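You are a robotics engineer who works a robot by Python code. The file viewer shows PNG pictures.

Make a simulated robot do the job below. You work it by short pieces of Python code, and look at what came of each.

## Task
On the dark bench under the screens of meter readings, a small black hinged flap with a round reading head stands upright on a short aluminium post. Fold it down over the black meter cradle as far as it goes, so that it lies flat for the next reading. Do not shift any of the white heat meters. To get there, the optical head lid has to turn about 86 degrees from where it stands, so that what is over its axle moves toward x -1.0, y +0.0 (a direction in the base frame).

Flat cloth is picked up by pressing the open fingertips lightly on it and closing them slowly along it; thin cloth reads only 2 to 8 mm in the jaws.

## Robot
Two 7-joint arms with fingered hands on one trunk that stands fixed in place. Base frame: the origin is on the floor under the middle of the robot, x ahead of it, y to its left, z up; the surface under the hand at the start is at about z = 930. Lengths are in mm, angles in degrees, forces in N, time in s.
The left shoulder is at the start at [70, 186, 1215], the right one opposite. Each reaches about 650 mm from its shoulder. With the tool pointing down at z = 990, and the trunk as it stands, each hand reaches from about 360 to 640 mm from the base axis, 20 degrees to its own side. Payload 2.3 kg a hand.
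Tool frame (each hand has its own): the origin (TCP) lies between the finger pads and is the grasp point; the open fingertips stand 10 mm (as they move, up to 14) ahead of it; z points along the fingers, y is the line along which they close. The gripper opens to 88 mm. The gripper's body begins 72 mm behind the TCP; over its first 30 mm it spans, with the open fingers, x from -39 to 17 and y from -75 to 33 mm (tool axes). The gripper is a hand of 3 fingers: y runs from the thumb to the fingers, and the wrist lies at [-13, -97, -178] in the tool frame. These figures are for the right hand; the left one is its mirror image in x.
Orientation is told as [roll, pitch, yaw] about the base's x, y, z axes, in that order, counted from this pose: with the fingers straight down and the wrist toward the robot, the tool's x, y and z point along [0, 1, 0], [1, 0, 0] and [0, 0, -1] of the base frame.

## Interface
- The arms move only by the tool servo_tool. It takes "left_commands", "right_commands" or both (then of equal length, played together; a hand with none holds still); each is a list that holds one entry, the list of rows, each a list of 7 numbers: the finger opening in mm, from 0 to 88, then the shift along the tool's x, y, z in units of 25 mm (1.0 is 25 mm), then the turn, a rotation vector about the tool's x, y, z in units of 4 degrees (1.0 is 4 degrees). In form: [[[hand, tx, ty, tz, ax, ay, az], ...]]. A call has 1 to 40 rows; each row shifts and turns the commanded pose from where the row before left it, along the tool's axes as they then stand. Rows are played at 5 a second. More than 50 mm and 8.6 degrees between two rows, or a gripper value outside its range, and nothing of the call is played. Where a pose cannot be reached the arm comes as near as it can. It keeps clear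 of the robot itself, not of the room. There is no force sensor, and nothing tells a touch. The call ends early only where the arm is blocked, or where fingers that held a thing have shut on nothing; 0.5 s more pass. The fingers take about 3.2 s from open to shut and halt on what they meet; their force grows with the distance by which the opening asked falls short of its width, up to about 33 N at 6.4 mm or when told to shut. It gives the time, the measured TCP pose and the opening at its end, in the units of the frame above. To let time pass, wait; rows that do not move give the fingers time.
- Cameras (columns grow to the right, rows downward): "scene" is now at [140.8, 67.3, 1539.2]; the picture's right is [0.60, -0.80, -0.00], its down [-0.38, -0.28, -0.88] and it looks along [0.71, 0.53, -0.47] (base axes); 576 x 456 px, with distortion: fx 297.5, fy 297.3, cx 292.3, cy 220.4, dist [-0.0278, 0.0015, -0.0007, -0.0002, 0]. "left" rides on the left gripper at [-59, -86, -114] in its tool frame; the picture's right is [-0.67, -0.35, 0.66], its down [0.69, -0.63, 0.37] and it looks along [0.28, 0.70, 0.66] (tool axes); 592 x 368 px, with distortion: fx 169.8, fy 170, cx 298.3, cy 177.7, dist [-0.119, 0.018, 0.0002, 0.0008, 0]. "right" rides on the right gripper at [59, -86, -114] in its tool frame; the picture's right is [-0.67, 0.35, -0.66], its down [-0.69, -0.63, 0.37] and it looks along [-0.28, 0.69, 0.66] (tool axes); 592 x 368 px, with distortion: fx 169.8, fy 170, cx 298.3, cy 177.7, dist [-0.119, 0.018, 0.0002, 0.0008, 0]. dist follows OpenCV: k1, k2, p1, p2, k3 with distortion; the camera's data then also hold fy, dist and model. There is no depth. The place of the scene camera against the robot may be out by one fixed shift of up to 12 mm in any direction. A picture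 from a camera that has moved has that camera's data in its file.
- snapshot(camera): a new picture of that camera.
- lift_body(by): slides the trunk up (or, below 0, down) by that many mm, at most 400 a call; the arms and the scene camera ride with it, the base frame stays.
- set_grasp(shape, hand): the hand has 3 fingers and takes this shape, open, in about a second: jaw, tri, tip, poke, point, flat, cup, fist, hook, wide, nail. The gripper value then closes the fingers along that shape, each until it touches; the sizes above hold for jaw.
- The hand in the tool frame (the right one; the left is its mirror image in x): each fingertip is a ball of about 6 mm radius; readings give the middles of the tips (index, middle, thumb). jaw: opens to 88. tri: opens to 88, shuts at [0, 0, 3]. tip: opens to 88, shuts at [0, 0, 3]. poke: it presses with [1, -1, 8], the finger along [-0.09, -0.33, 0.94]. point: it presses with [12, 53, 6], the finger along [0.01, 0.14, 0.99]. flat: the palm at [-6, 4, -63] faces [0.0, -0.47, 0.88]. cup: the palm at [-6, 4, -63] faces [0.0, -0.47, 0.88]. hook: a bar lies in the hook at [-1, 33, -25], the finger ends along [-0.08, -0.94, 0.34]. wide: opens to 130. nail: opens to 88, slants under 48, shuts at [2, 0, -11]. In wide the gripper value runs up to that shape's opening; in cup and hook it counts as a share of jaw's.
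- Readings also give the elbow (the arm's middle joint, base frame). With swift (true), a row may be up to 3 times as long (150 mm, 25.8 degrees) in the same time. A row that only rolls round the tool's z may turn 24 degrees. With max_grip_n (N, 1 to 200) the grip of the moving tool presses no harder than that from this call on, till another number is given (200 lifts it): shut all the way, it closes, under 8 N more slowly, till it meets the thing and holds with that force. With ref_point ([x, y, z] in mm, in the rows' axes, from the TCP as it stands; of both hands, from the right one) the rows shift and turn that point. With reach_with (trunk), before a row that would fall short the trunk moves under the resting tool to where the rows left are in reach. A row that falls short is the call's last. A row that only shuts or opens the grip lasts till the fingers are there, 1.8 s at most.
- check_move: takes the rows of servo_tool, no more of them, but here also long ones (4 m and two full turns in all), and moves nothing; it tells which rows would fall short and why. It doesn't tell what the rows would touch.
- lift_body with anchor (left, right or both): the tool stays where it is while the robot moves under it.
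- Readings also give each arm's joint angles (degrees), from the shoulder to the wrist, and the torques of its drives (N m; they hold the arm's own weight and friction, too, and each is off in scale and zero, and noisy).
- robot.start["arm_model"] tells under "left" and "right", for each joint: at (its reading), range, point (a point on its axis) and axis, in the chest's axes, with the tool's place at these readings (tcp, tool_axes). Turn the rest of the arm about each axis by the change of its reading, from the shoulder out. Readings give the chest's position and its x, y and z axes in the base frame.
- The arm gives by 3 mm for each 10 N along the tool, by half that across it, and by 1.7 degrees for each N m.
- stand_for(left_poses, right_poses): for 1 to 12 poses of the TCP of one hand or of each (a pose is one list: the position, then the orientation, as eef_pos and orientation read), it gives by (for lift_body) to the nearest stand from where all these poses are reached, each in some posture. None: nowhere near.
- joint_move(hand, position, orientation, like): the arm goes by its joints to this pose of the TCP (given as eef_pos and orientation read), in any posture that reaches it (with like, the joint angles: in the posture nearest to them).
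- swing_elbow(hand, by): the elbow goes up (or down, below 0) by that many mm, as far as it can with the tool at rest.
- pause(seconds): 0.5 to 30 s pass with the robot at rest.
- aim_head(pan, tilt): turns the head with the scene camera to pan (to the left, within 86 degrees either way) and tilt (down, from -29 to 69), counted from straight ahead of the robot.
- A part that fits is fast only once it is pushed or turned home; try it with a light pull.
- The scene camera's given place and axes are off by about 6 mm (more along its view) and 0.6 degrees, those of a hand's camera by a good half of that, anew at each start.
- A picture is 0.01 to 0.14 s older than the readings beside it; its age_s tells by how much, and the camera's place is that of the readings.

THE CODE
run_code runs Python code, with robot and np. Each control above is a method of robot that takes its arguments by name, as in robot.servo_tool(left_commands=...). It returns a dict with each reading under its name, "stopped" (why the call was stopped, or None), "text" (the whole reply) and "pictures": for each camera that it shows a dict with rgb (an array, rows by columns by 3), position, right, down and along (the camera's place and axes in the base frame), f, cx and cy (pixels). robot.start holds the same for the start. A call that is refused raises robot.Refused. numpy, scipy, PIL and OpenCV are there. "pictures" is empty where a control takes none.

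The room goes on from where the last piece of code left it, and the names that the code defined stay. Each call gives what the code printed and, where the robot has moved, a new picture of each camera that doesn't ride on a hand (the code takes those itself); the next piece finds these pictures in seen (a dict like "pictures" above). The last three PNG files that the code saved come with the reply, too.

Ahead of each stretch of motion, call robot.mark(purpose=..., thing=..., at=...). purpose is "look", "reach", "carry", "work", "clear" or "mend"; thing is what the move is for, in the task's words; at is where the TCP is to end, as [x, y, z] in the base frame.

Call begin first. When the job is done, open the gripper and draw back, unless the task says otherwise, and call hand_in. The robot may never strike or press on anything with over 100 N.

Request:
begin()

```text
The code runs in /workdir/runs/start0.
clock: 0.0
left_eef_pos: [237.9, 366.2, 1357.2]
left_orientation: [0.1, 0.2, 0.0]
left_grip_width: 87.5
left_shape: jaw
left_fingertips: [[-5.2, 48.8, 2.4], [9.0, 50.2, 3.0], [-0.1, -50.9, 1.2]]
left_joint angles: [162.0, -4.8, -99.4, 73.8, -121.8, 109.3, 102.3]
left_joint torques: [2.16, -1.71, -0.78, -1.72, 0.35, -0.05, 0.04]
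left_elbow: [137.4, 188.7, 1436.9]
right_eef_pos: [419.4, 3.9, 1329.8]
right_orientation: [0.0, -0.1, 0.0]
right_grip_width: 87.6
right_shape: jaw
right_fingertips: [[4.9, 48.5, 2.1], [-9.3, 49.7, 3.4], [-0.1, -50.3, 0.9]]
right_joint angles: [145.1, -2.0, 78.3, 48.1, 111.4, 93.1, -131.1]
right_joint torques: [4.5, 2.01, 1.5, -1.88, -0.27, -0.17, 0.03]
right_elbow: [204.6, -154.8, 1402.8]
trunk travel left (down, up): [-773.0, 67.0]
chest position: [4.4, 2.8, 1215.0]
chest axes: [[1.0, 0.0, -0.0034], [0.0, 1.0, -0.0019], [0.0034, 0.0019, 1.0]]
head pan, tilt: [36.9, 27.8]
at 0 s; pictures: scene
```

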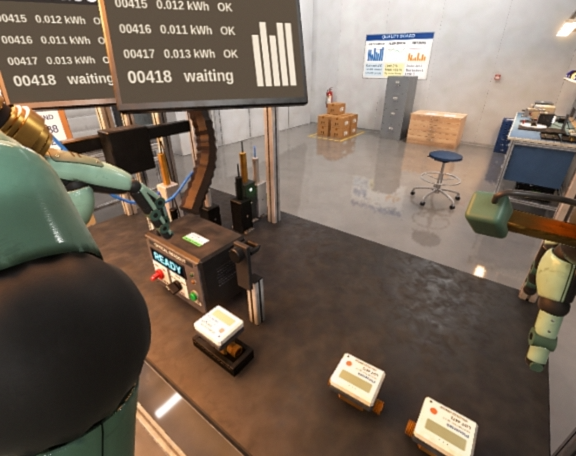

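```python
import numpy as np, cv2, json
from PIL import Image
print(robot.start.keys())
for k,v in robot.start.items():
    if k not in ('pictures','text'): print(k, v)
p=robot.start['pictures']['scene']
print({k:v for k,v in p.items() if k!='rgb'})
def save(p,name,box=None,s=2):
    im=Image.fromarray(p['rgb'])
    if box: im=im.crop(box)
    im=im.resize((int(im.width*s),int(im.height*s)),Image.BICUBIC)
    im.save(name)
S0=p
save(p,'s0.png',(170,210,300,390),6)
L0=robot.snapshot(camera='left')['pictures']['left']
R0=robot.snapshot(camera='right')['pictures']['right']
save(L0,'l0.png');save(R0,'r0.png')
print({k:v for k,v in L0.items() if k!='rgb'})
print({k:v for k,v in R0.items() if k!='rgb'})
```

```text
dict_keys(['stopped', 'text', 'clock', 'left_eef_pos', 'left_orientation', 'left_grip_width', 'left_shape', 'left_fingertips', 'left_joint angles', 'left_joint torques', 'left_elbow', 'right_eef_pos', 'right_orientation', 'right_grip_width', 'right_shape', 'right_fingertips', 'right_joint angles', 'right_joint torques', 'right_elbow', 'trunk travel left (down, up)', 'chest position', 'chest axes', 'head pan, tilt', 'pictures', 'arm_model'])
stopped None
clock 0.0
left_eef_pos [237.9, 366.2, 1357.2]
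left_orientation [0.1, 0.2, 0.0]
left_grip_width 87.5
left_shape jaw
left_fingertips [[-5.2, 48.8, 2.4], [9.0, 50.2, 3.0], [-0.1, -50.9, 1.2]]
left_joint angles [162.0, -4.8, -99.4, 73.8, -121.8, 109.3, 102.3]
left_joint torques [2.16, -1.71, -0.78, -1.72, 0.35, -0.05, 0.04]
left_elbow [137.4, 188.7, 1436.9]
right_eef_pos [419.4, 3.9, 1329.8]
right_orientation [0.0, -0.1, 0.0]
right_grip_width 87.6
right_shape jaw
right_fingertips [[4.9, 48.5, 2.1], [-9.3, 49.7, 3.4], [-0.1, -50.3, 0.9]]
right_joint angles [145.1, -2.0, 78.3, 48.1, 111.4, 93.1, -131.1]
right_joint torques [4.5, 2.01, 1.5, -1.88, -0.27, -0.17, 0.03]
right_elbow [204.6, -154.8, 1402.8]
trunk travel left (down, up) [-773.0, 67.0]
chest position [4.4, 2.8, 1215.0]
chest axes [[1.0, 0.0, -0.0034], [0.0, 1.0, -0.0019], [0.0034, 0.0019, 1.0]]
head pan, tilt [36.9, 27.8]
arm_model {'left': {'at': [162.04, -4.78, -99.35, 73.84, -121.85, 109.33, 102.32], 'range': [[-66.0, 170.0], [-23.0, 147.0], [-147.0, 147.0], [2.0, 144.0], [-164.0, 164.0], [-115.0, 115.0], [-172.0, 172.0]], 'point': [[65.9, 129.8, 0.2], [65.9, 183.6, 0.3], [86.8, 177.7, 65.4], [132.5, 186.7, 220.4], [137.3, 240.8, 266.8], [131.6, 373.0, 322.6], [164.9, 373.1, 278.9]], 'axis': [[0.0, -1.0, -0.0019], [-0.9523, -0.0006, 0.3051], [-0.304, 0.0851, -0.9489], [-0.9438, -0.1625, 0.2878], [0.04, -0.9205, -0.3887], [-0.7767, 0.2161, -0.5916], [-0.6064, -0.0026, 0.7952]], 'slides': [False, False, False, False, False, False, False], 'tcp': [229.5, 360.9, 145.3], 'tool_axes': [[0.0007, 1.0, 0.0038], [1.0, -0.0007, 0.0057], [0.0057, 0.0038, -1.0]]}, 'right': {'at': [145.1, -1.98, 78.31, 48.09, 111.45, 93.07, -131.07], 'range': [[-66.0, 170.0], [-23.0, 147.0], [-147.0, 147.0], [2.0, 144.0], [-164.0, 164.0], [-115.0, 115.0], [-172.0, 172.0]], 'point': [[65.9,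 -134.6, -0.3], [65.9, -188.3, -0.4], [105.0, -186.0, 56.0], [199.5, -158.2, 184.3], [240.1, -122.0, 230.6], [310.4, -14.2, 294.3], [343.8, -14.1, 250.6]], 'axis': [[0.0, -1.0, -0.0019], [0.8221, 0.0011, -0.5693], [0.569, 0.033, 0.8217], [-0.809, 0.2015, 0.5522], [0.4897, 0.7506, 0.4437], [-0.5984, 0.6594, -0.4551], [0.607, 0.0023, -0.7947]], 'slides': [False, False, False, False, False, False, False], 'tcp': [408.4, -0.9, 117.1], 'tool_axes': [[0.0012, 1.0, 0.0038], [1.0, -0.0012, 0.0065], [0.0065, 0.0038, -1.0]]}}
{'position': array([ 140.8,   67.3, 1539.2]), 'right': array([ 6.008e-01, -7.994e-01, -5.000e-04]), 'down': array([-0.3759, -0.282 , -0.8827]), 'along': array([ 0.7055,  0.5305, -0.47  ]), 'f': 297.5, 'cx': 292.3, 'cy': 220.4, 'fy': 297.3, 'dist': array([-0.0278,  0.0015, -0.0007, -0.0002,  0.    ]), 'model': 'radial', 'age_s': 0.116}
{'position': array([ 153.3,  306.7, 1471.5]), 'right': array([-0.3499, -0.6704, -0.6542]), 'down': array([-0.6301,  0.6853, -0.3653]), 'along': array([ 0.6932,  0.2844, -0.6623]), 'f': 169.8, 'cx': 298.3, 'cy': 177.7, 'fy': 170.0, 'dist': array([-0.119 ,  0.018 ,  0.0002,  0.0008,  0.    ]), 'model': 'radial', 'age_s': 0.103}
{'position': array([ 331.5,   63.4, 1444.8]), 'right': array([ 0.3476, -0.6707,  0.6553]), 'down': array([-0.6304, -0.6845, -0.3661]), 'along': array([ 0.6941, -0.2859, -0.6607]), 'f': 169.8, 'cx': 298.3, 'cy': 177.7, 'fy': 170.0, 'dist': array([-0.119 ,  0.018 ,  0.0002,  0.0008,  0.    ]), 'model': 'radial', 'age_s': 0.1}
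at 0 s; pictures: s0.png, l0.png, r0.png
```

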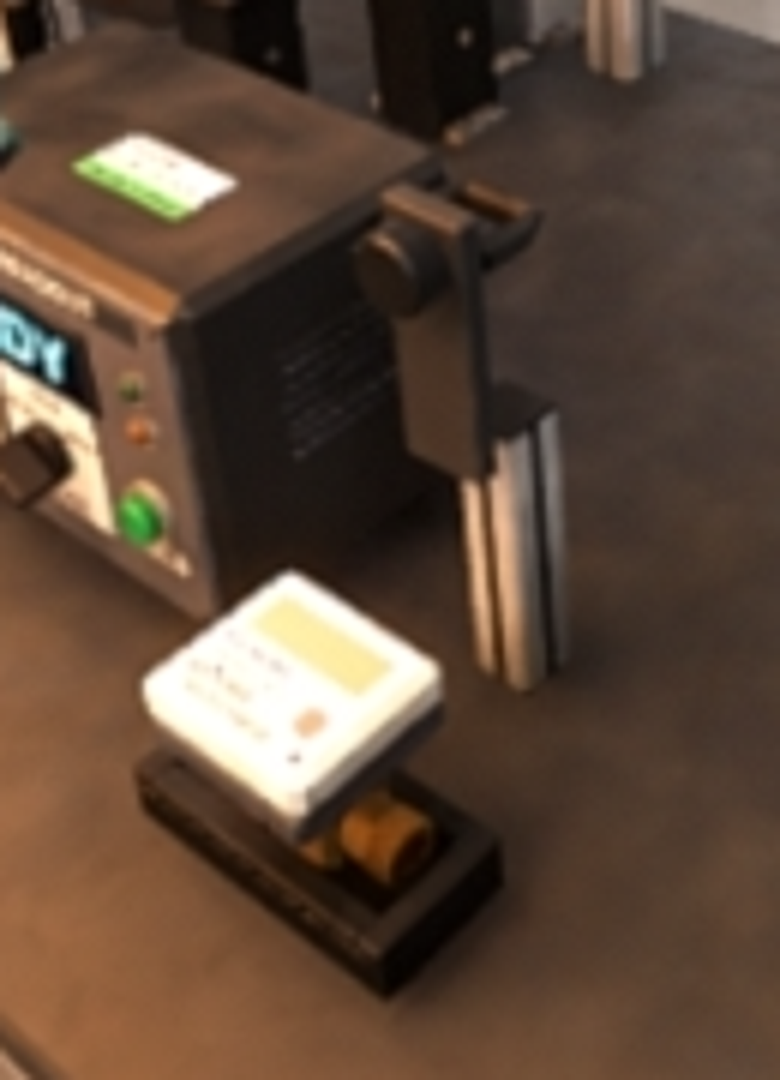

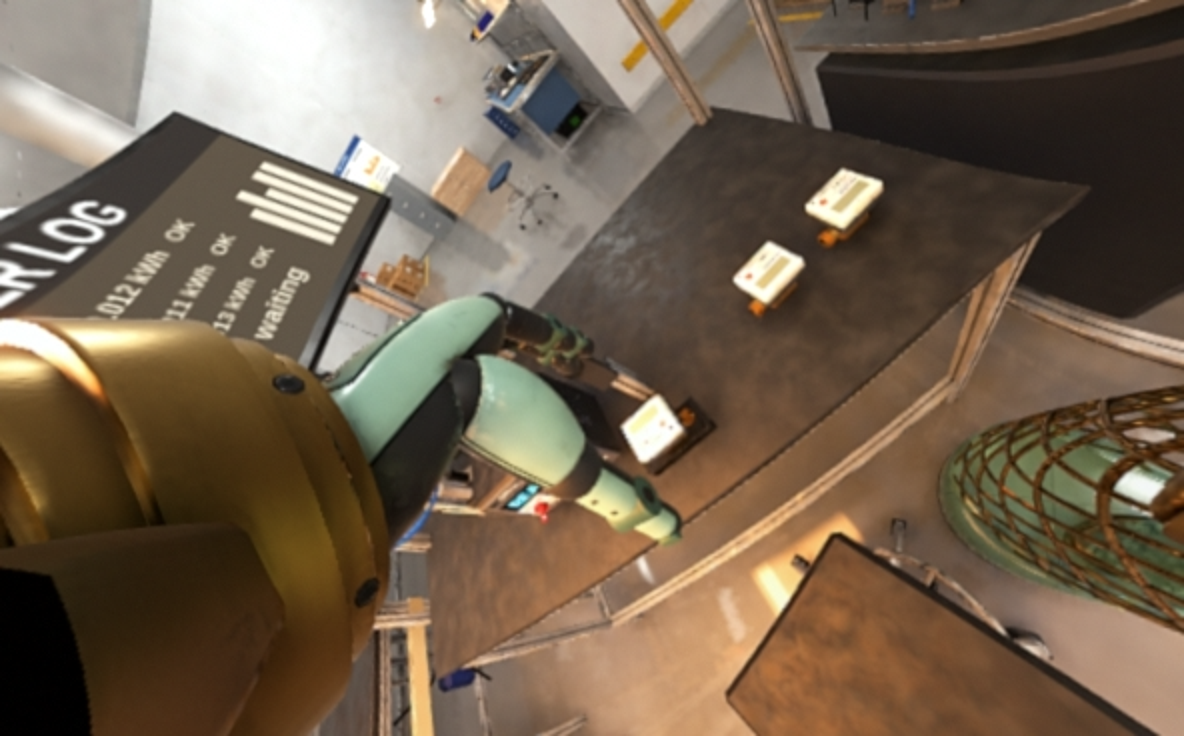

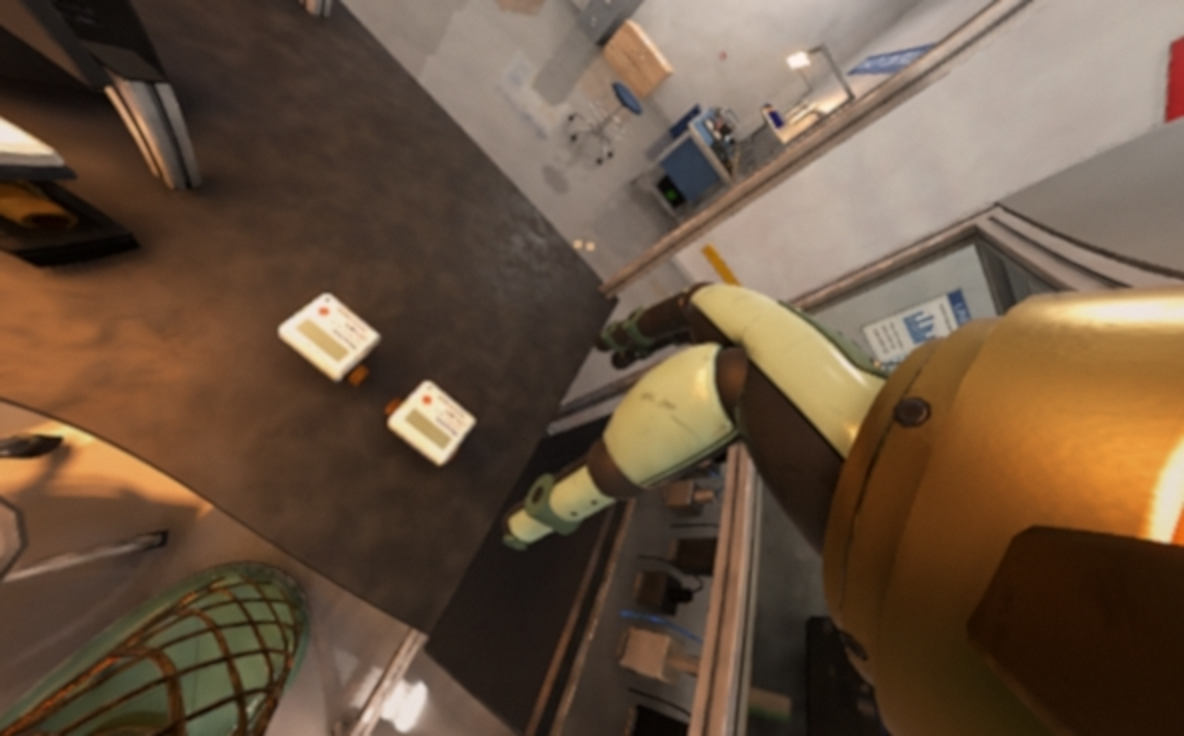

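```python
from PIL import ImageDraw
def ray(p,u,v):
    K=np.array([[p['f'],0,p['cx']],[0,p['fy'],p['cy']],[0,0,1]])
    x=cv2.undistortPointsIter(np.array([[[u,v]]],float),K,np.array(p['dist'],float),None,None,(3,100,1e-9))[0,0]
    d=p['right']*x[0]+p['down']*x[1]+p['along']
    return np.array(p['position'],float),d/np.linalg.norm(d)
def proj(p,P):
    P=np.atleast_2d(np.array(P,float))-p['position']
    c=np.stack([P@p['right'],P@p['down'],P@p['along']],1)
    K=np.array([[p['f'],0,p['cx']],[0,p['fy'],p['cy']],[0,0,1]])
    return cv2.projectPoints(c,np.zeros(3),np.zeros(3),K,np.array(p['dist'],float))[0][:,0]
def onz(p,u,v,z):
    o,d=ray(p,u,v);return o+d*(z-o[2])/d[2]
def tri(*obs):
    A=np.zeros((3,3));b=np.zeros(3);rs=[]
    for p,u,v in obs:
        o,d=ray(p,u,v);M=np.eye(3)-np.outer(d,d);A+=M;b+=M@o;rs.append((o,M))
    X=np.linalg.solve(A,b)
    return X.round(1),[round(float(np.linalg.norm(M@(X-o))),1) for o,M in rs]
def zoom(p,name,box,s=8,gamma=0.6,step=10,pts=None):
    a=(255*(p['rgb']/255.)**gamma).astype(np.uint8)
    im=Image.fromarray(a).crop(box);im=im.resize((im.width*s,im.height*s),Image.BICUBIC)
    d=ImageDraw.Draw(im)
    for u in range((box[0]//step+1)*step,box[2],step):
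        x=(u-box[0]+.5)*s;d.line([x,0,x,8],fill='cyan');d.text((x+2,8),str(u),fill='cyan')
    for v in range((box[1]//step+1)*step,box[3],step):
        y=(v-box[1]+.5)*s;d.line([0,y,8,y],fill='cyan');d.text((10,y-4),str(v),fill='cyan')
        for u in range((box[0]//step+1)*step,box[2],step):
            x=(u-box[0]+.5)*s;d.point([x,y],fill='cyan')
    if pts is not None:
        for u,v in proj(p,pts):
            x=(u-box[0]+.5)*s;y=(v-box[1]+.5)*s;d.ellipse([x-3,y-3,x+3,y+3],outline='red')
    im.save(name)
zoom(S0,'a.png',(185,225,285,385),7)
zoom(L0,'b.png',(265,155,375,250),9)
zoom(R0,'c.png',(0,0,130,145),7)
```

```text
at 0 s; pictures: a.png, b.png, c.png
```

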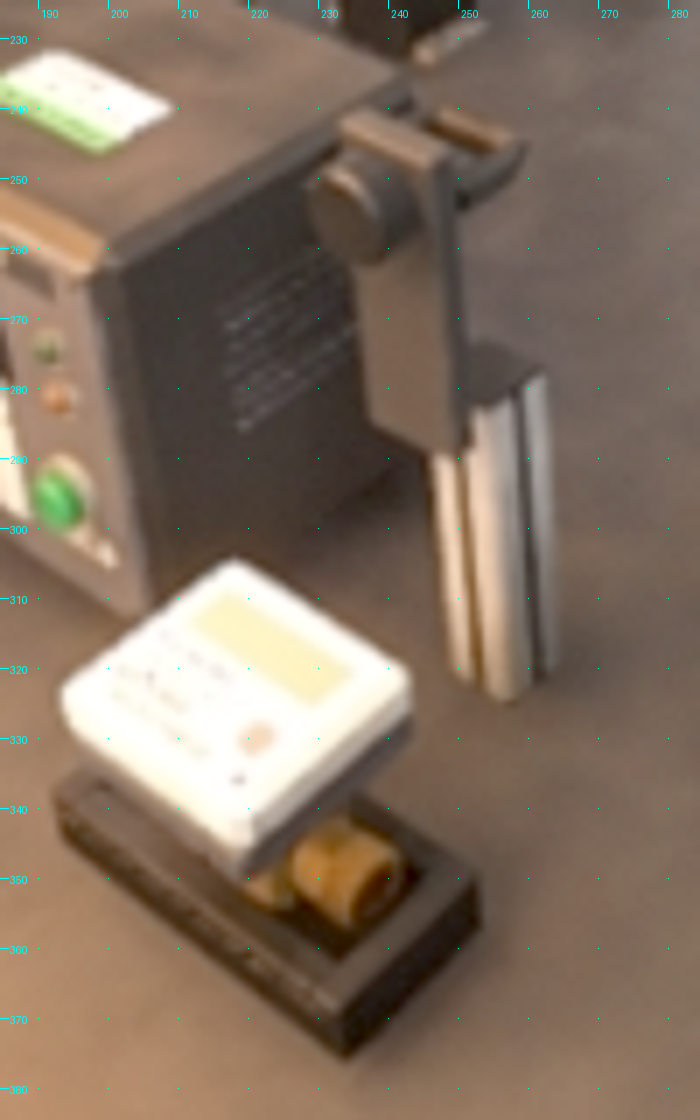

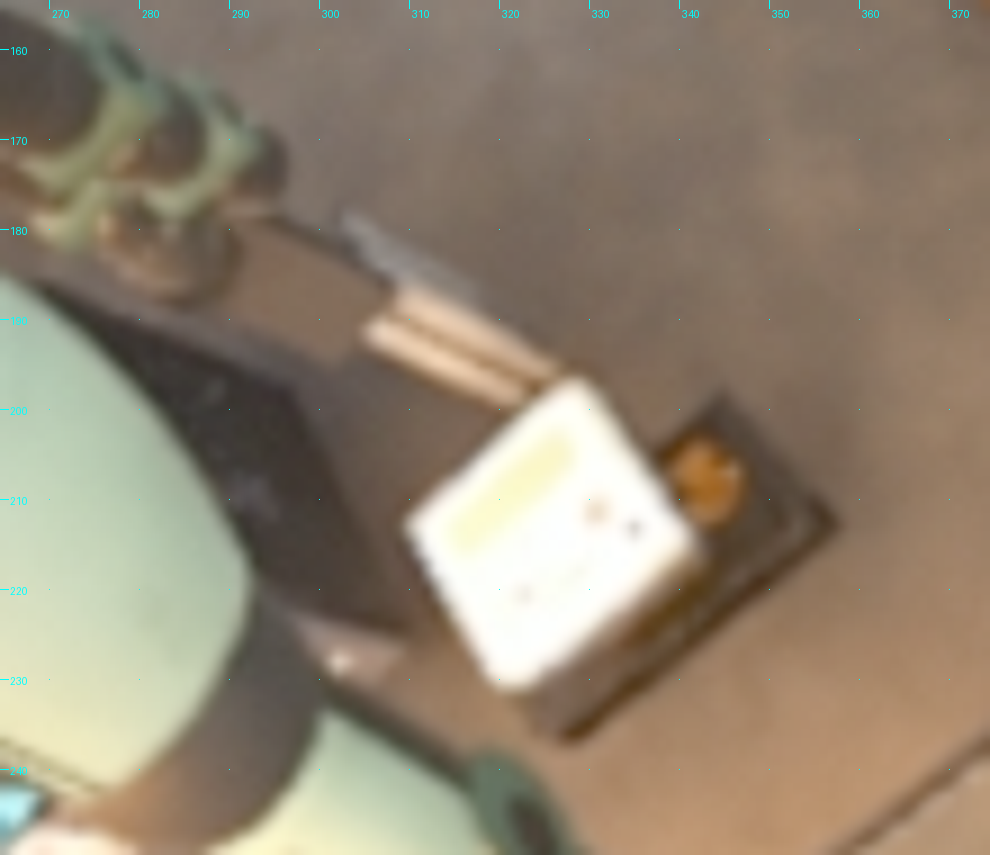

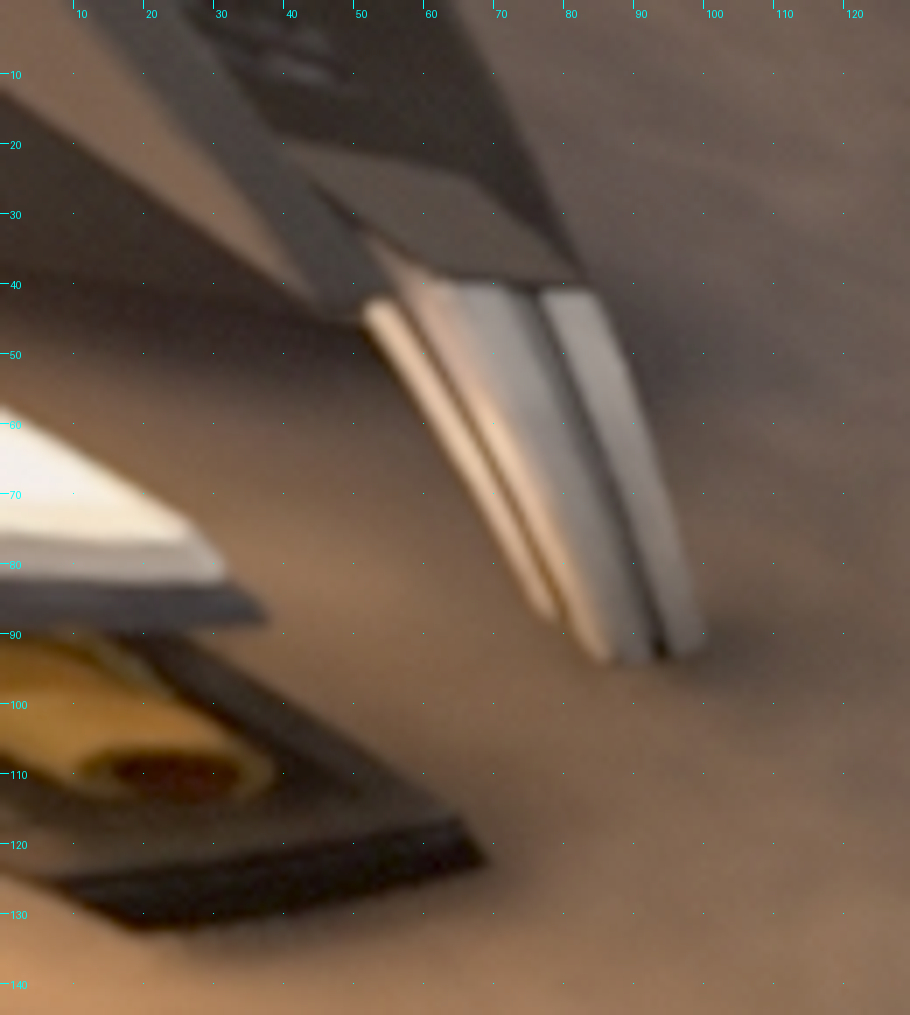

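```python
print('meter red dot',tri((S0,221.3,330),(L0,331,211.3)))
print('meter blk dot',tri((S0,218.5,335.8),(L0,335,213.2)))
print('cradle near-right bottom',tri((S0,234,376),(L0,358,212.7),(R0,19,132.5)))
print('cradle far-right bottom',tri((S0,253.5,356.5),(R0,69.5,123)))
print('cradle far-right top',tri((S0,252.5,349.5),(R0,64.5,116.3)))
print('post near-right bottom',tri((S0,257,325),(R0,86,94.5)))
print('post near-right top',tri((S0,254,283),(R0,61,39.5)))
print('post far-right top',tri((S0,262.5,277.5),(R0,84.5,40.5),(L0,302.5,177.5)))
print('flap bottom near-right',tri((S0,249.5,289.7),(R0,46,45.5)))
print('flap bottom near-left',tri((S0,237.3,283.5),(L0,301.5,195.5)))
print('head centre',tri((S0,233.7,255.5),(L0,282.5,183)))
print('meter corners',tri((S0,243.5,321),(L0,328.5,195.5),(R0,27,75)),tri((S0,218,304),(L0,309,212.5)),tri((S0,193,323.5),(L0,319.5,231)))
for n,uv in dict(a=(234,376),b=(253.5,356.5),c=(257,325),box=(205.5,313)).items(): print(n,onz(S0,*uv,930))
def ony(p,u,v,y):
    o,d=ray(p,u,v);return o+d*(y-o[1])/d[1]
def onx(p,u,v,x):
    o,d=ray(p,u,v);return o+d*(x-o[0])/d[0]
save(S0,'s0.png',None,2)
```

```text
meter red dot (array([ 402.6,  451.5, 1042.8]), [0.8, 0.8])
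meter blk dot (array([ 388.6,  443.9, 1043.8]), [0.6, 0.6])
cradle near-right bottom (array([384.5, 406.3, 951.7]), [0.4, 1.4, 1.1])
cradle far-right bottom (array([441.4, 402.1, 956.6]), [0.9, 0.9])
cradle far-right top (array([440.9, 402.4, 979.8]), [1.3, 1.3])
post near-right bottom (array([510.9, 455.5, 960. ]), [1.3, 1.3])
post near-right top (array([ 515.6,  459. , 1087.5]), [2.9, 2.9])
post far-right top (array([ 543.1,  458.5, 1087.5]), [1.8, 0.6, 1.2])
flap bottom near-right (array([ 492.8,  450.5, 1084.9]), [5.2, 5.2])
flap bottom near-left (array([ 495.3,  495.5, 1082. ]), [2.3, 2.3])
head centre (array([ 483. ,  478.9, 1181.3]), [3.2, 3.2])
meter corners (array([ 447. ,  429.7, 1045.7]), [0.6, 0.3, 0.9]) (array([ 451.3,  517.6, 1042.2]), [0.4, 0.4]) (array([ 378.5,  515.7, 1040.7]), [0.7, 0.7])
a [393.21527327 418.28920463 930.        ]
b [455.68078343 418.38603771 930.        ]
c [531.17779996 477.15988506 930.        ]
box [476.6756769  619.55566484 930.        ]
at 0 s; pictures: s0.png
```

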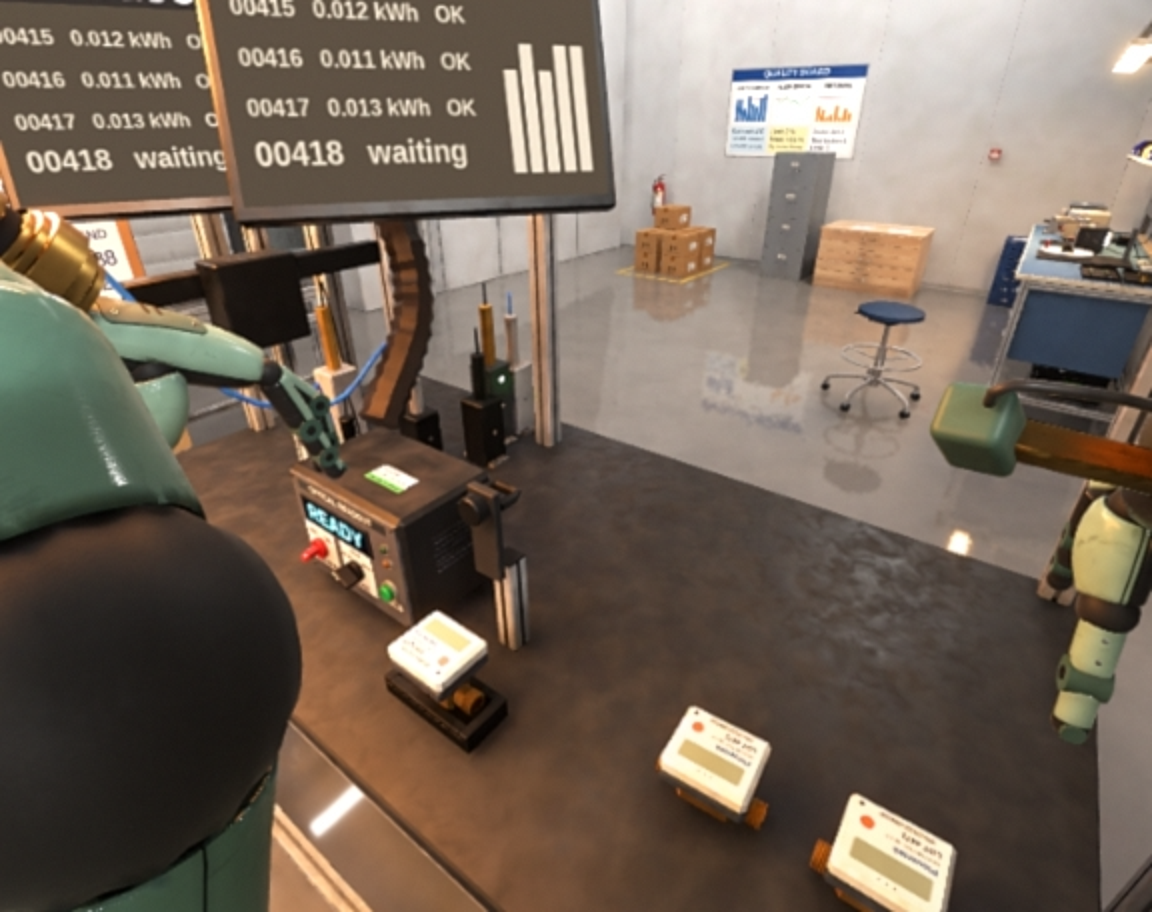

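```python
zoom(S0,'a.png',(222,232,272,297),16,step=5)
for y in (452,455):
  print('y',y)
  for n,uv in dict(bot_front=(249.3,289.7),bot_back=(252,288),top_front=(245.3,248.3),top_back=(248.7,246),hand_end=(259,245),hand_end2=(256,246.5)).items(): print(n,ony(S0,*uv,y).round(1))
for n,uv in dict(botL=(237.3,283.5),topL=(233,242.3)).items(): print(n,ony(S0,*uv,498).round(1))
for n,uv in dict(head=(233.7,255.5),handle=(252.5,243)).items(): print(n,ony(S0,*uv,476).round(1))
print('box front right bottom',onz(S0,205.5,313,952), tri((S0,205.5,313),(L0,310,225.5)))
print('box top', ony(S0,200,262,600), ony(S0,243,235,600))
print('screen BR',tri((S0,307.5,103.5),(L0,195.5,98)))
```

```text
y 452
bot_front [ 492.5  452.  1091. ]
bot_back [ 501.1  452.  1090. ]
top_front [ 491.8  452.  1201.8]
top_back [ 501.8  452.  1202.3]
hand_end [ 532.2  452.  1189.1]
hand_end2 [ 522.8  452.  1190.1]
y 455
bot_front [ 495.2  455.  1087.5]
bot_back [ 503.9  455.  1086.5]
top_front [ 494.5  455.  1199.2]
top_back [ 504.6  455.  1199.6]
hand_end [ 535.3  455.  1186.4]
hand_end2 [ 525.8  455.  1187.4]
botL [ 498.8  498.  1081.3]
topL [ 499.8  498.  1194.9]
head [ 479.4  476.  1180.8]
handle [ 536.5  476.  1182.9]
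box front right bottom [464.54622041 599.61209192 952.        ] (array([440.7, 560.4, 995.3]), [0.1, 0.1])
box top [ 476.17235929  600.         1111.54605784] [ 622.76203407  600.         1118.00367642]
screen BR (array([ 771.2,  494.6, 1449.8]), [2.8, 2.8])
at 0 s; pictures: a.png
```

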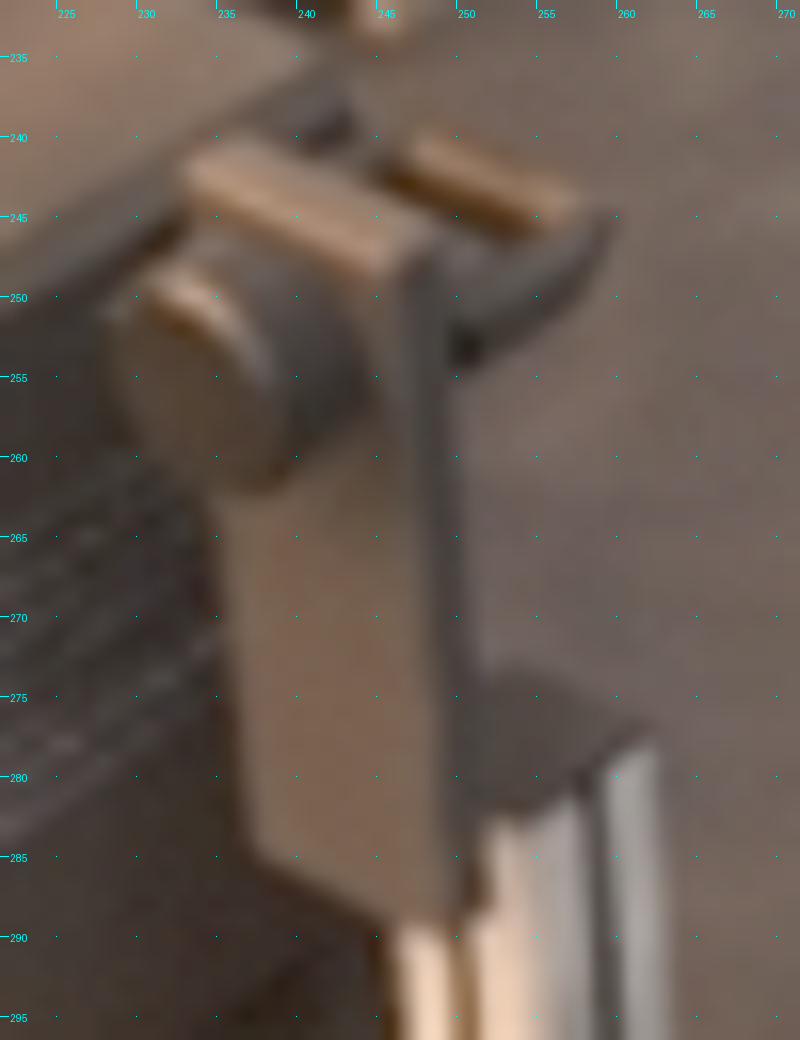

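```python
from scipy.spatial.transform import Rotation as Rot, Slerp
B=np.array([[0,1,0],[1,0,0],[0,0,-1.]]).T
def Rof(o): return Rot.from_euler('xyz',o,degrees=True).as_matrix()@B
st=robot.start
P0=np.array(st['left_eef_pos']);Rs=Rof(st['left_orientation'])
print(Rof([0,-15,10]).round(2))
pts=[P0+Rs@np.array(t) for t in st['left_fingertips']]+[P0+Rs@np.array([-5,49,z]) for z in (-10,-20,-30,-40)]+[P0+Rs@np.array([6,4,-63])]
zoom(S0,'a.png',(60,140,190,250),8,pts=pts)
zoom(L0,'b.png',(215,135,355,285),7,pts=pts)
PR=np.array(st['right_eef_pos']);RR=Rof(st['right_orientation'])
ptsr=[PR+RR@np.array(t) for t in st['right_fingertips']]+[PR+RR@np.array([5,49,z]) for z in (-10,-20,-30,-40)]
zoom(R0,'c.png',(240,130,390,285),7,pts=ptsr)
def rows_from(P,R,poses,grip=88):
    rows=[]
    for i,(Q,S) in enumerate(poses):
        t=R.T@(np.array(Q)-P)/25;r=Rot.from_matrix(R.T@S).as_rotvec(degrees=True)/4
        g=grip[i] if hasattr(grip,'__len__') else grip
        rows.append([float(g),*map(float,t),*map(float,r)]);P=np.array(Q,float);R=S
    return rows
H=np.array([500,475,1085.]);bar0=np.array([534,475,1184.])
def barpos(th): return H+Rot.from_euler('y',-th,degrees=True).apply(bar0-H)
cpt=np.array([2,38,-9.])
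for yaw in (0,10,20):
    poses=[]
    R=Rof([0,-15,yaw]);poses.append((bar0+[8,0,70]-R@cpt,R));poses.append((bar0+[8,0,0]-R@cpt,R))
    for th in np.linspace(0,88,9):
        R=Rof([0,-15-30*th/88,yaw]);poses.append((barpos(th)-R@cpt,R))
    print(yaw,[p[0].round() for p in poses][::2])
    print(robot.check_move(left_commands=[rows_from(P0,Rs,poses)])['text'])
```

```text
[[-0.17  0.95  0.25]
 [ 0.98  0.17  0.04]
 [ 0.    0.26 -0.97]]
0 [array([ 508.,  473., 1235.]), array([ 500.,  473., 1165.]), array([ 463.,  473., 1167.]), array([ 427.,  473., 1153.]), array([ 399.,  473., 1126.]), array([ 382.,  473., 1089.])]
left hand would fall short: row 1 (row 1: the arm is stretched; short by 19.0 mm and 1.0 degrees; another posture of the arm reaches the last pose; with reach_with the robot looks for a place from which the rows are in reach)
left fingertips at the last pose, as now bent (base frame): [[418.0, 466.0, 1124.0], [419.0, 480.0, 1124.0], [347.0, 471.0, 1055.0]]
10 [array([ 508.,  467., 1235.]), array([ 500.,  467., 1165.]), array([ 464.,  468., 1167.]), array([ 428.,  468., 1153.]), array([ 399.,  469., 1126.]), array([ 382.,  469., 1089.])]
every row is in reach
left fingertips at the last pose, as now bent (base frame): [[419.0, 469.0, 1124.0], [418.0, 483.0, 1124.0], [349.0, 462.0, 1054.0]]
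20 [array([ 510.,  461., 1235.]), array([ 502.,  461., 1165.]), array([ 465.,  462., 1167.]), array([ 430.,  463., 1153.]), array([ 401.,  465., 1126.]), array([ 384.,  466., 1089.])]
every row is in reach
left fingertips at the last pose, as now bent (base frame): [[419.0, 472.0, 1124.0], [416.0, 486.0, 1124.0], [351.0, 453.0, 1055.0]]
at 0 s; pictures: scene, a.png, b.png, c.png
```

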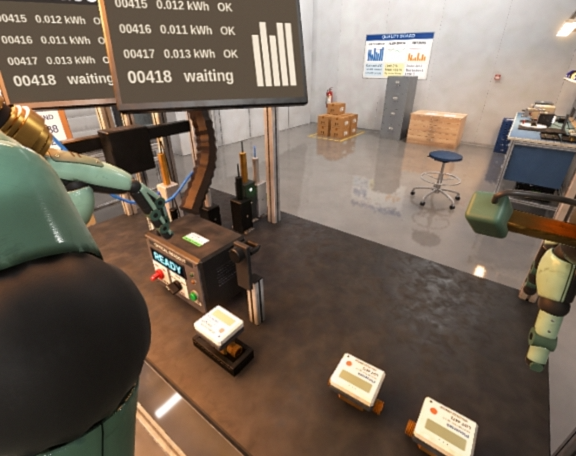

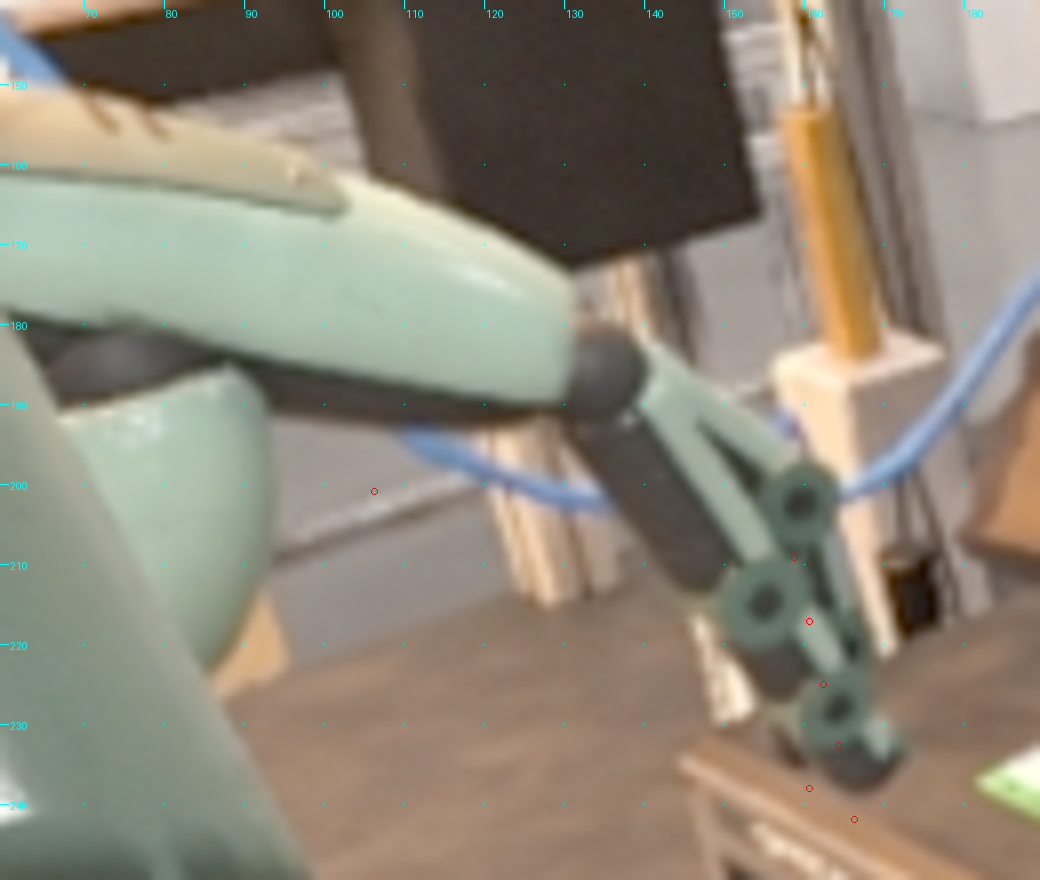

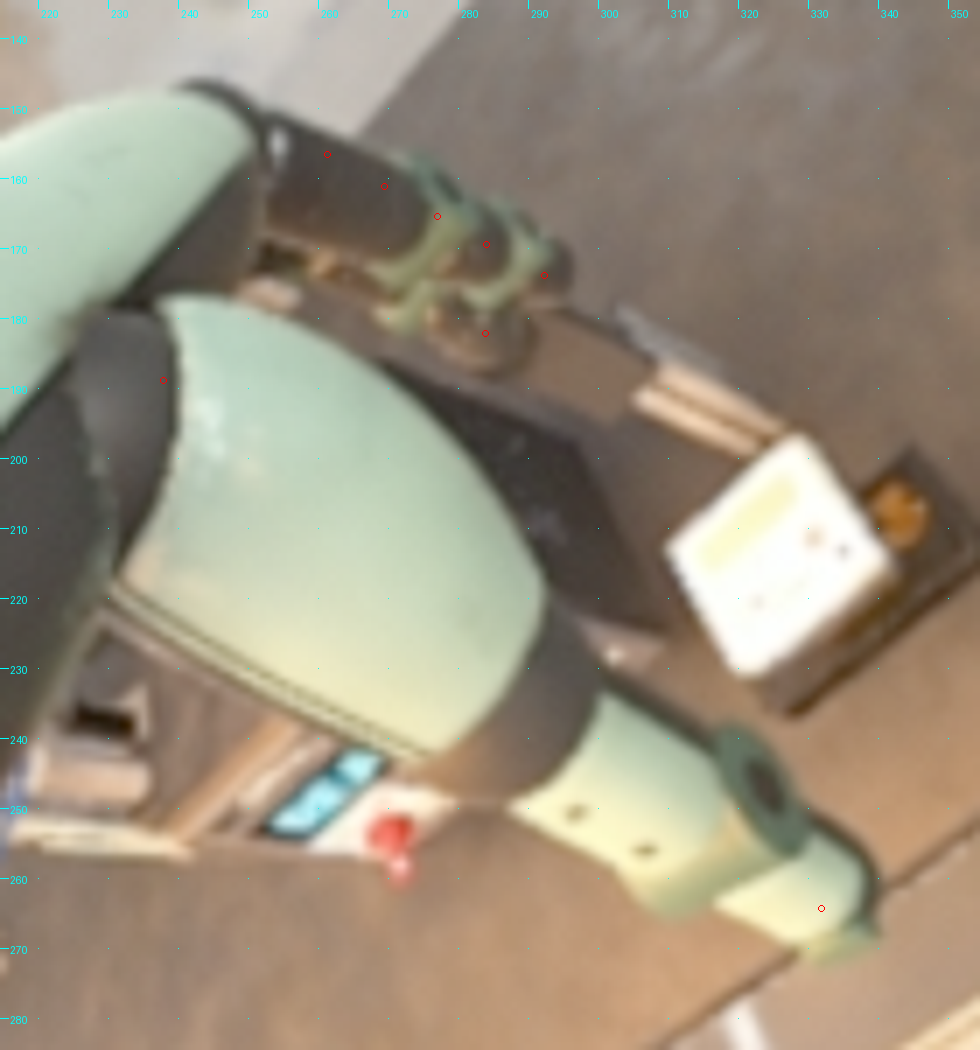

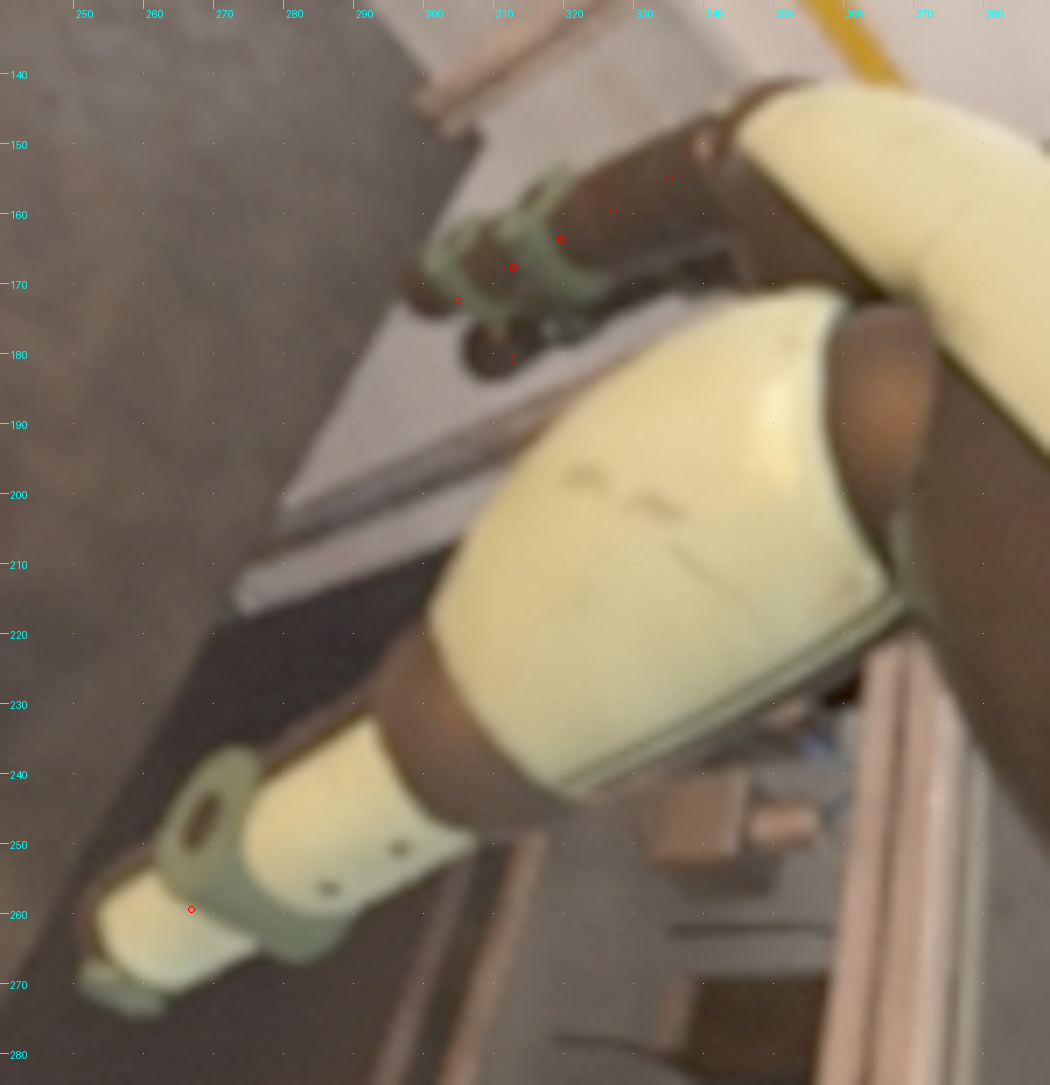

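```python
for yaw,p0 in ((12,10),(15,10),(15,6),(20,5)):
    poses=[]
    R=Rof([0,-p0-4,yaw]);pre=bar0+[12,0,55]-R@cpt
    sl=Slerp([0,1],Rot.from_matrix([Rs,R]))
    for s in np.linspace(0,1,11)[1:]: poses.append((P0+(pre-P0)*s,sl(s).as_matrix()))
    R=Rof([0,-p0,yaw]);poses.append((bar0+[10,0,-3]-R@cpt,R))
    for th in np.linspace(0,90,10):
        R=Rof([0,-p0-(45-p0)*th/90,yaw*(1-th/180)]);poses.append((barpos(th)-R@cpt,R))
    print(yaw,p0,pre.round())
    print(robot.check_move(left_commands=[rows_from(P0,Rs,poses)])['text'])
```

```text
12 10 [ 512.  466. 1221.]
every row is in reach
left fingertips at the last pose, as now bent (base frame): [[417.0, 468.0, 1121.0], [417.0, 482.0, 1121.0], [347.0, 465.0, 1051.0]]
15 10 [ 513.  464. 1221.]
every row is in reach
left fingertips at the last pose, as now bent (base frame): [[418.0, 468.0, 1121.0], [417.0, 482.0, 1121.0], [347.0, 464.0, 1051.0]]
15 6 [ 512.  464. 1224.]
every row is in reach
left fingertips at the last pose, as now bent (base frame): [[417.0, 469.0, 1121.0], [417.0, 483.0, 1121.0], [347.0, 464.0, 1051.0]]
20 5 [ 513.  461. 1224.]
every row is in reach
left fingertips at the last pose, as now bent (base frame): [[418.0, 469.0, 1121.0], [417.0, 483.0, 1121.0], [347.0, 461.0, 1051.0]]
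at 0 s; pictures: scene
```

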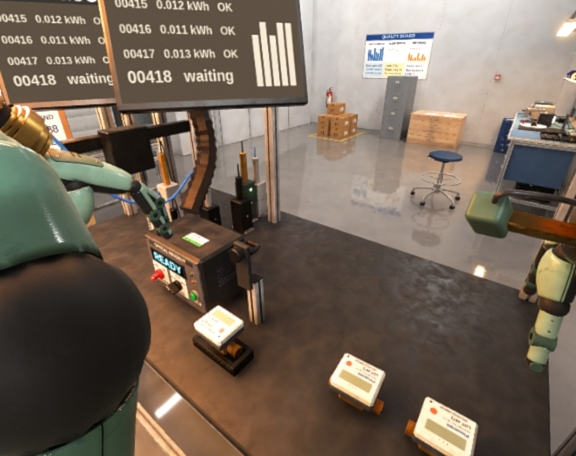

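```python
cur=[P0.copy(),Rs.copy()]
def go(poses,grip=88,**kw):
    rows=rows_from(cur[0],cur[1],poses,grip)
    r=robot.servo_tool(left_commands=[rows],**kw)
    cur[0]=np.array(poses[-1][0],float);cur[1]=poses[-1][1]
    print('stopped',r['stopped'],'cmd',cur[0].round(1),Rot.from_matrix(cur[1]@B.T).as_euler('xyz',degrees=True).round(1))
    for k in r:
        if k.startswith('left') or k=='chest position':print(k,r[k])
    return r
pre=np.array([508,463,1230.]);Rp=Rof([0,-13,15])
sl=Slerp([0,1],Rot.from_matrix([Rs,Rp]))
ctrl=np.array([440,440,1305.])
poses=[]
for t in np.linspace(0,1,15)[1:]:
    s=t*t*(3-2*t)
    poses.append(((1-s)**2*P0+2*s*(1-s)*ctrl+s*s*pre,sl(s).as_matrix()))
c=robot.check_move(left_commands=[rows_from(P0,Rs,poses)])['text'];print(c)
if 'every row' in c:
    robot.mark(purpose='reach',thing='optical head lid',at=pre.tolist())
    r1=go(poses)
    L1=robot.snapshot(camera='left')['pictures']['left'];S1=robot.snapshot(camera='scene')['pictures']['scene']
    save(L1,'l1.png');save(S1,'s1.png')
```

```text
every row is in reach
left fingertips at the last pose, as now bent (base frame): [[555.0, 469.0, 1241.0], [553.0, 483.0, 1241.0], [461.0, 449.0, 1220.0]]
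stopped None cmd [ 508.  463. 1230.] [ -0. -13.  15.]
left_eef_pos [510.1, 463.0, 1231.6]
left_orientation [-0.1, -13.1, 14.8]
left_grip_width 87.7
left_shape jaw
left_fingertips [[-5.2, 48.8, 2.4], [9.0, 50.2, 3.0], [-0.1, -50.9, 1.2]]
left_joint angles [124.0, 16.8, -79.6, 41.2, -90.7, 65.4, 131.6]
left_joint torques [6.86, -2.52, -1.38, -1.13, 0.34, -0.29, 0.02]
left_elbow [249.0, 272.5, 1329.7]
left joints allow a turn about the tool's z of [10.0, -30.0]
chest position [6.6, 4.2, 1215.5]
at 3 s; pictures: scene, l1.png, s1.png
```

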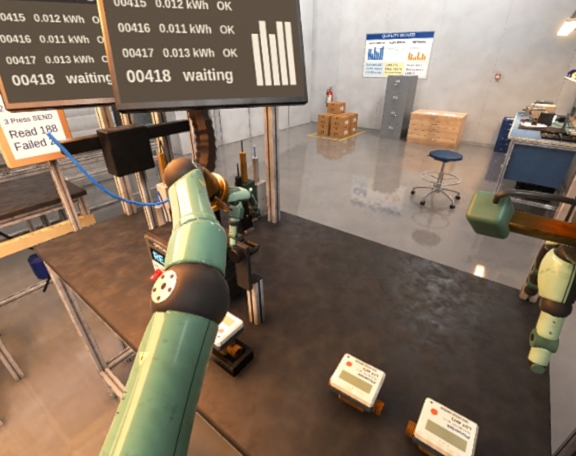

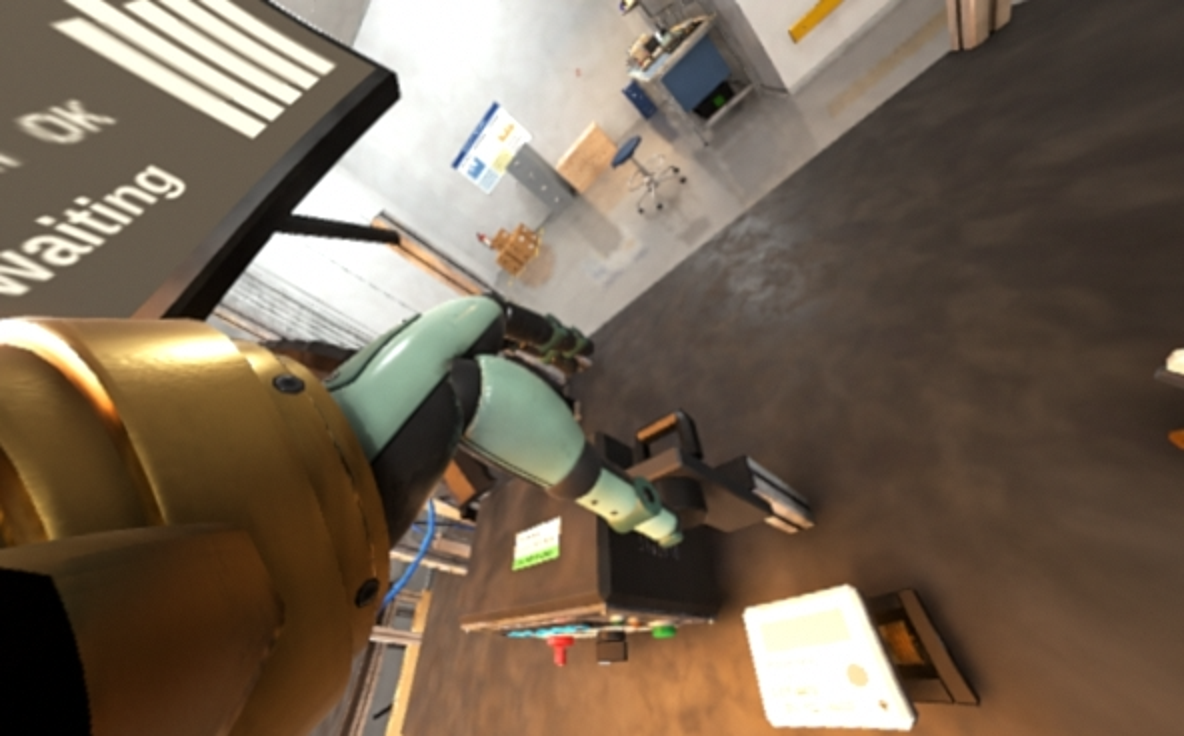

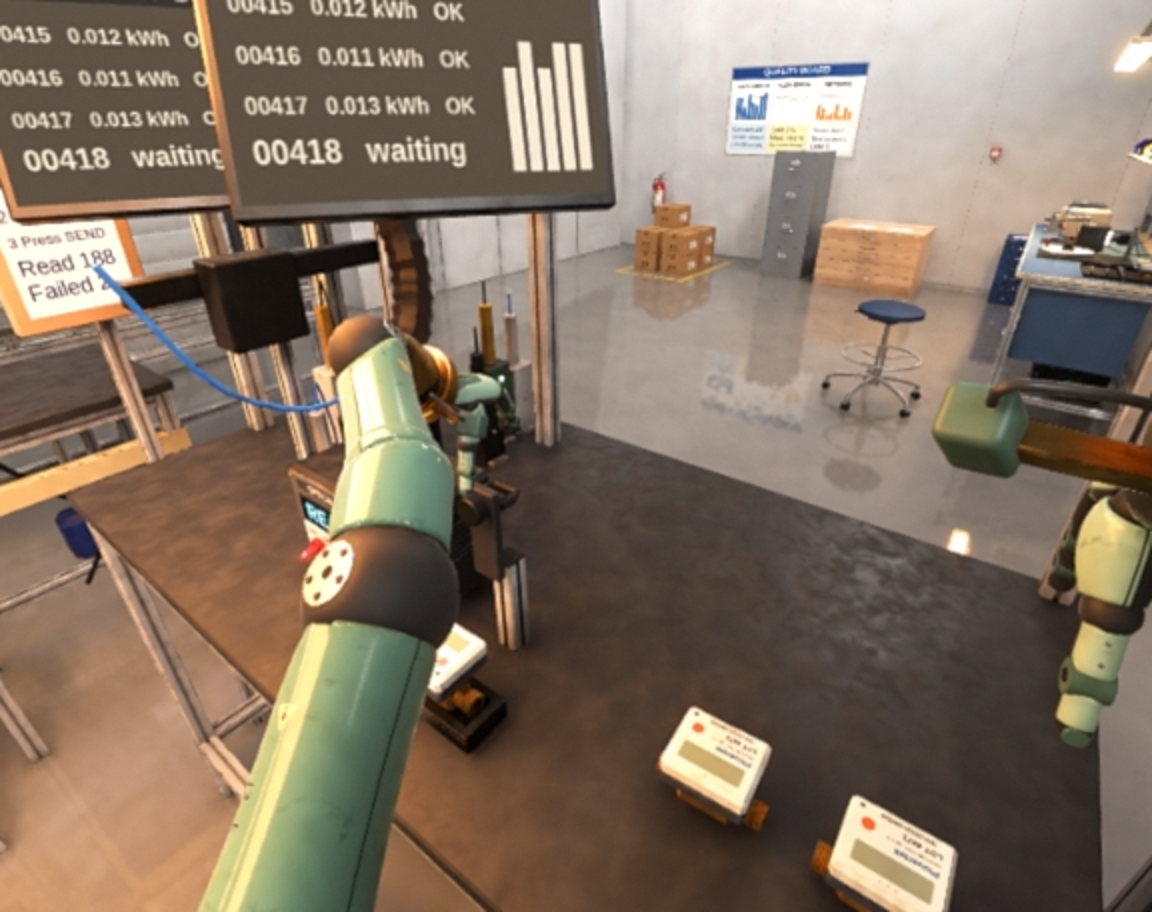

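```python
model=np.array([[495,455,1199],[505,455,1199],[495,495,1199],[505,495,1199],[495,455,1085],[495,495,1085],[534,457,1184],[534,493,1184],[543,459,1087.5],[513,459,1087.5],[402.6,451.5,1042.8],[388.6,443.9,1043.8]])
zoom(L1,'a.png',(300,195,420,285),9,pts=model)
zoom(L1,'b.png',(360,280,500,368),7,gamma=1.3,pts=model)
print(L1['position'])
```

```text
[ 420.5  379.4 1324.1]
at 3 s; pictures: a.png, b.png
```

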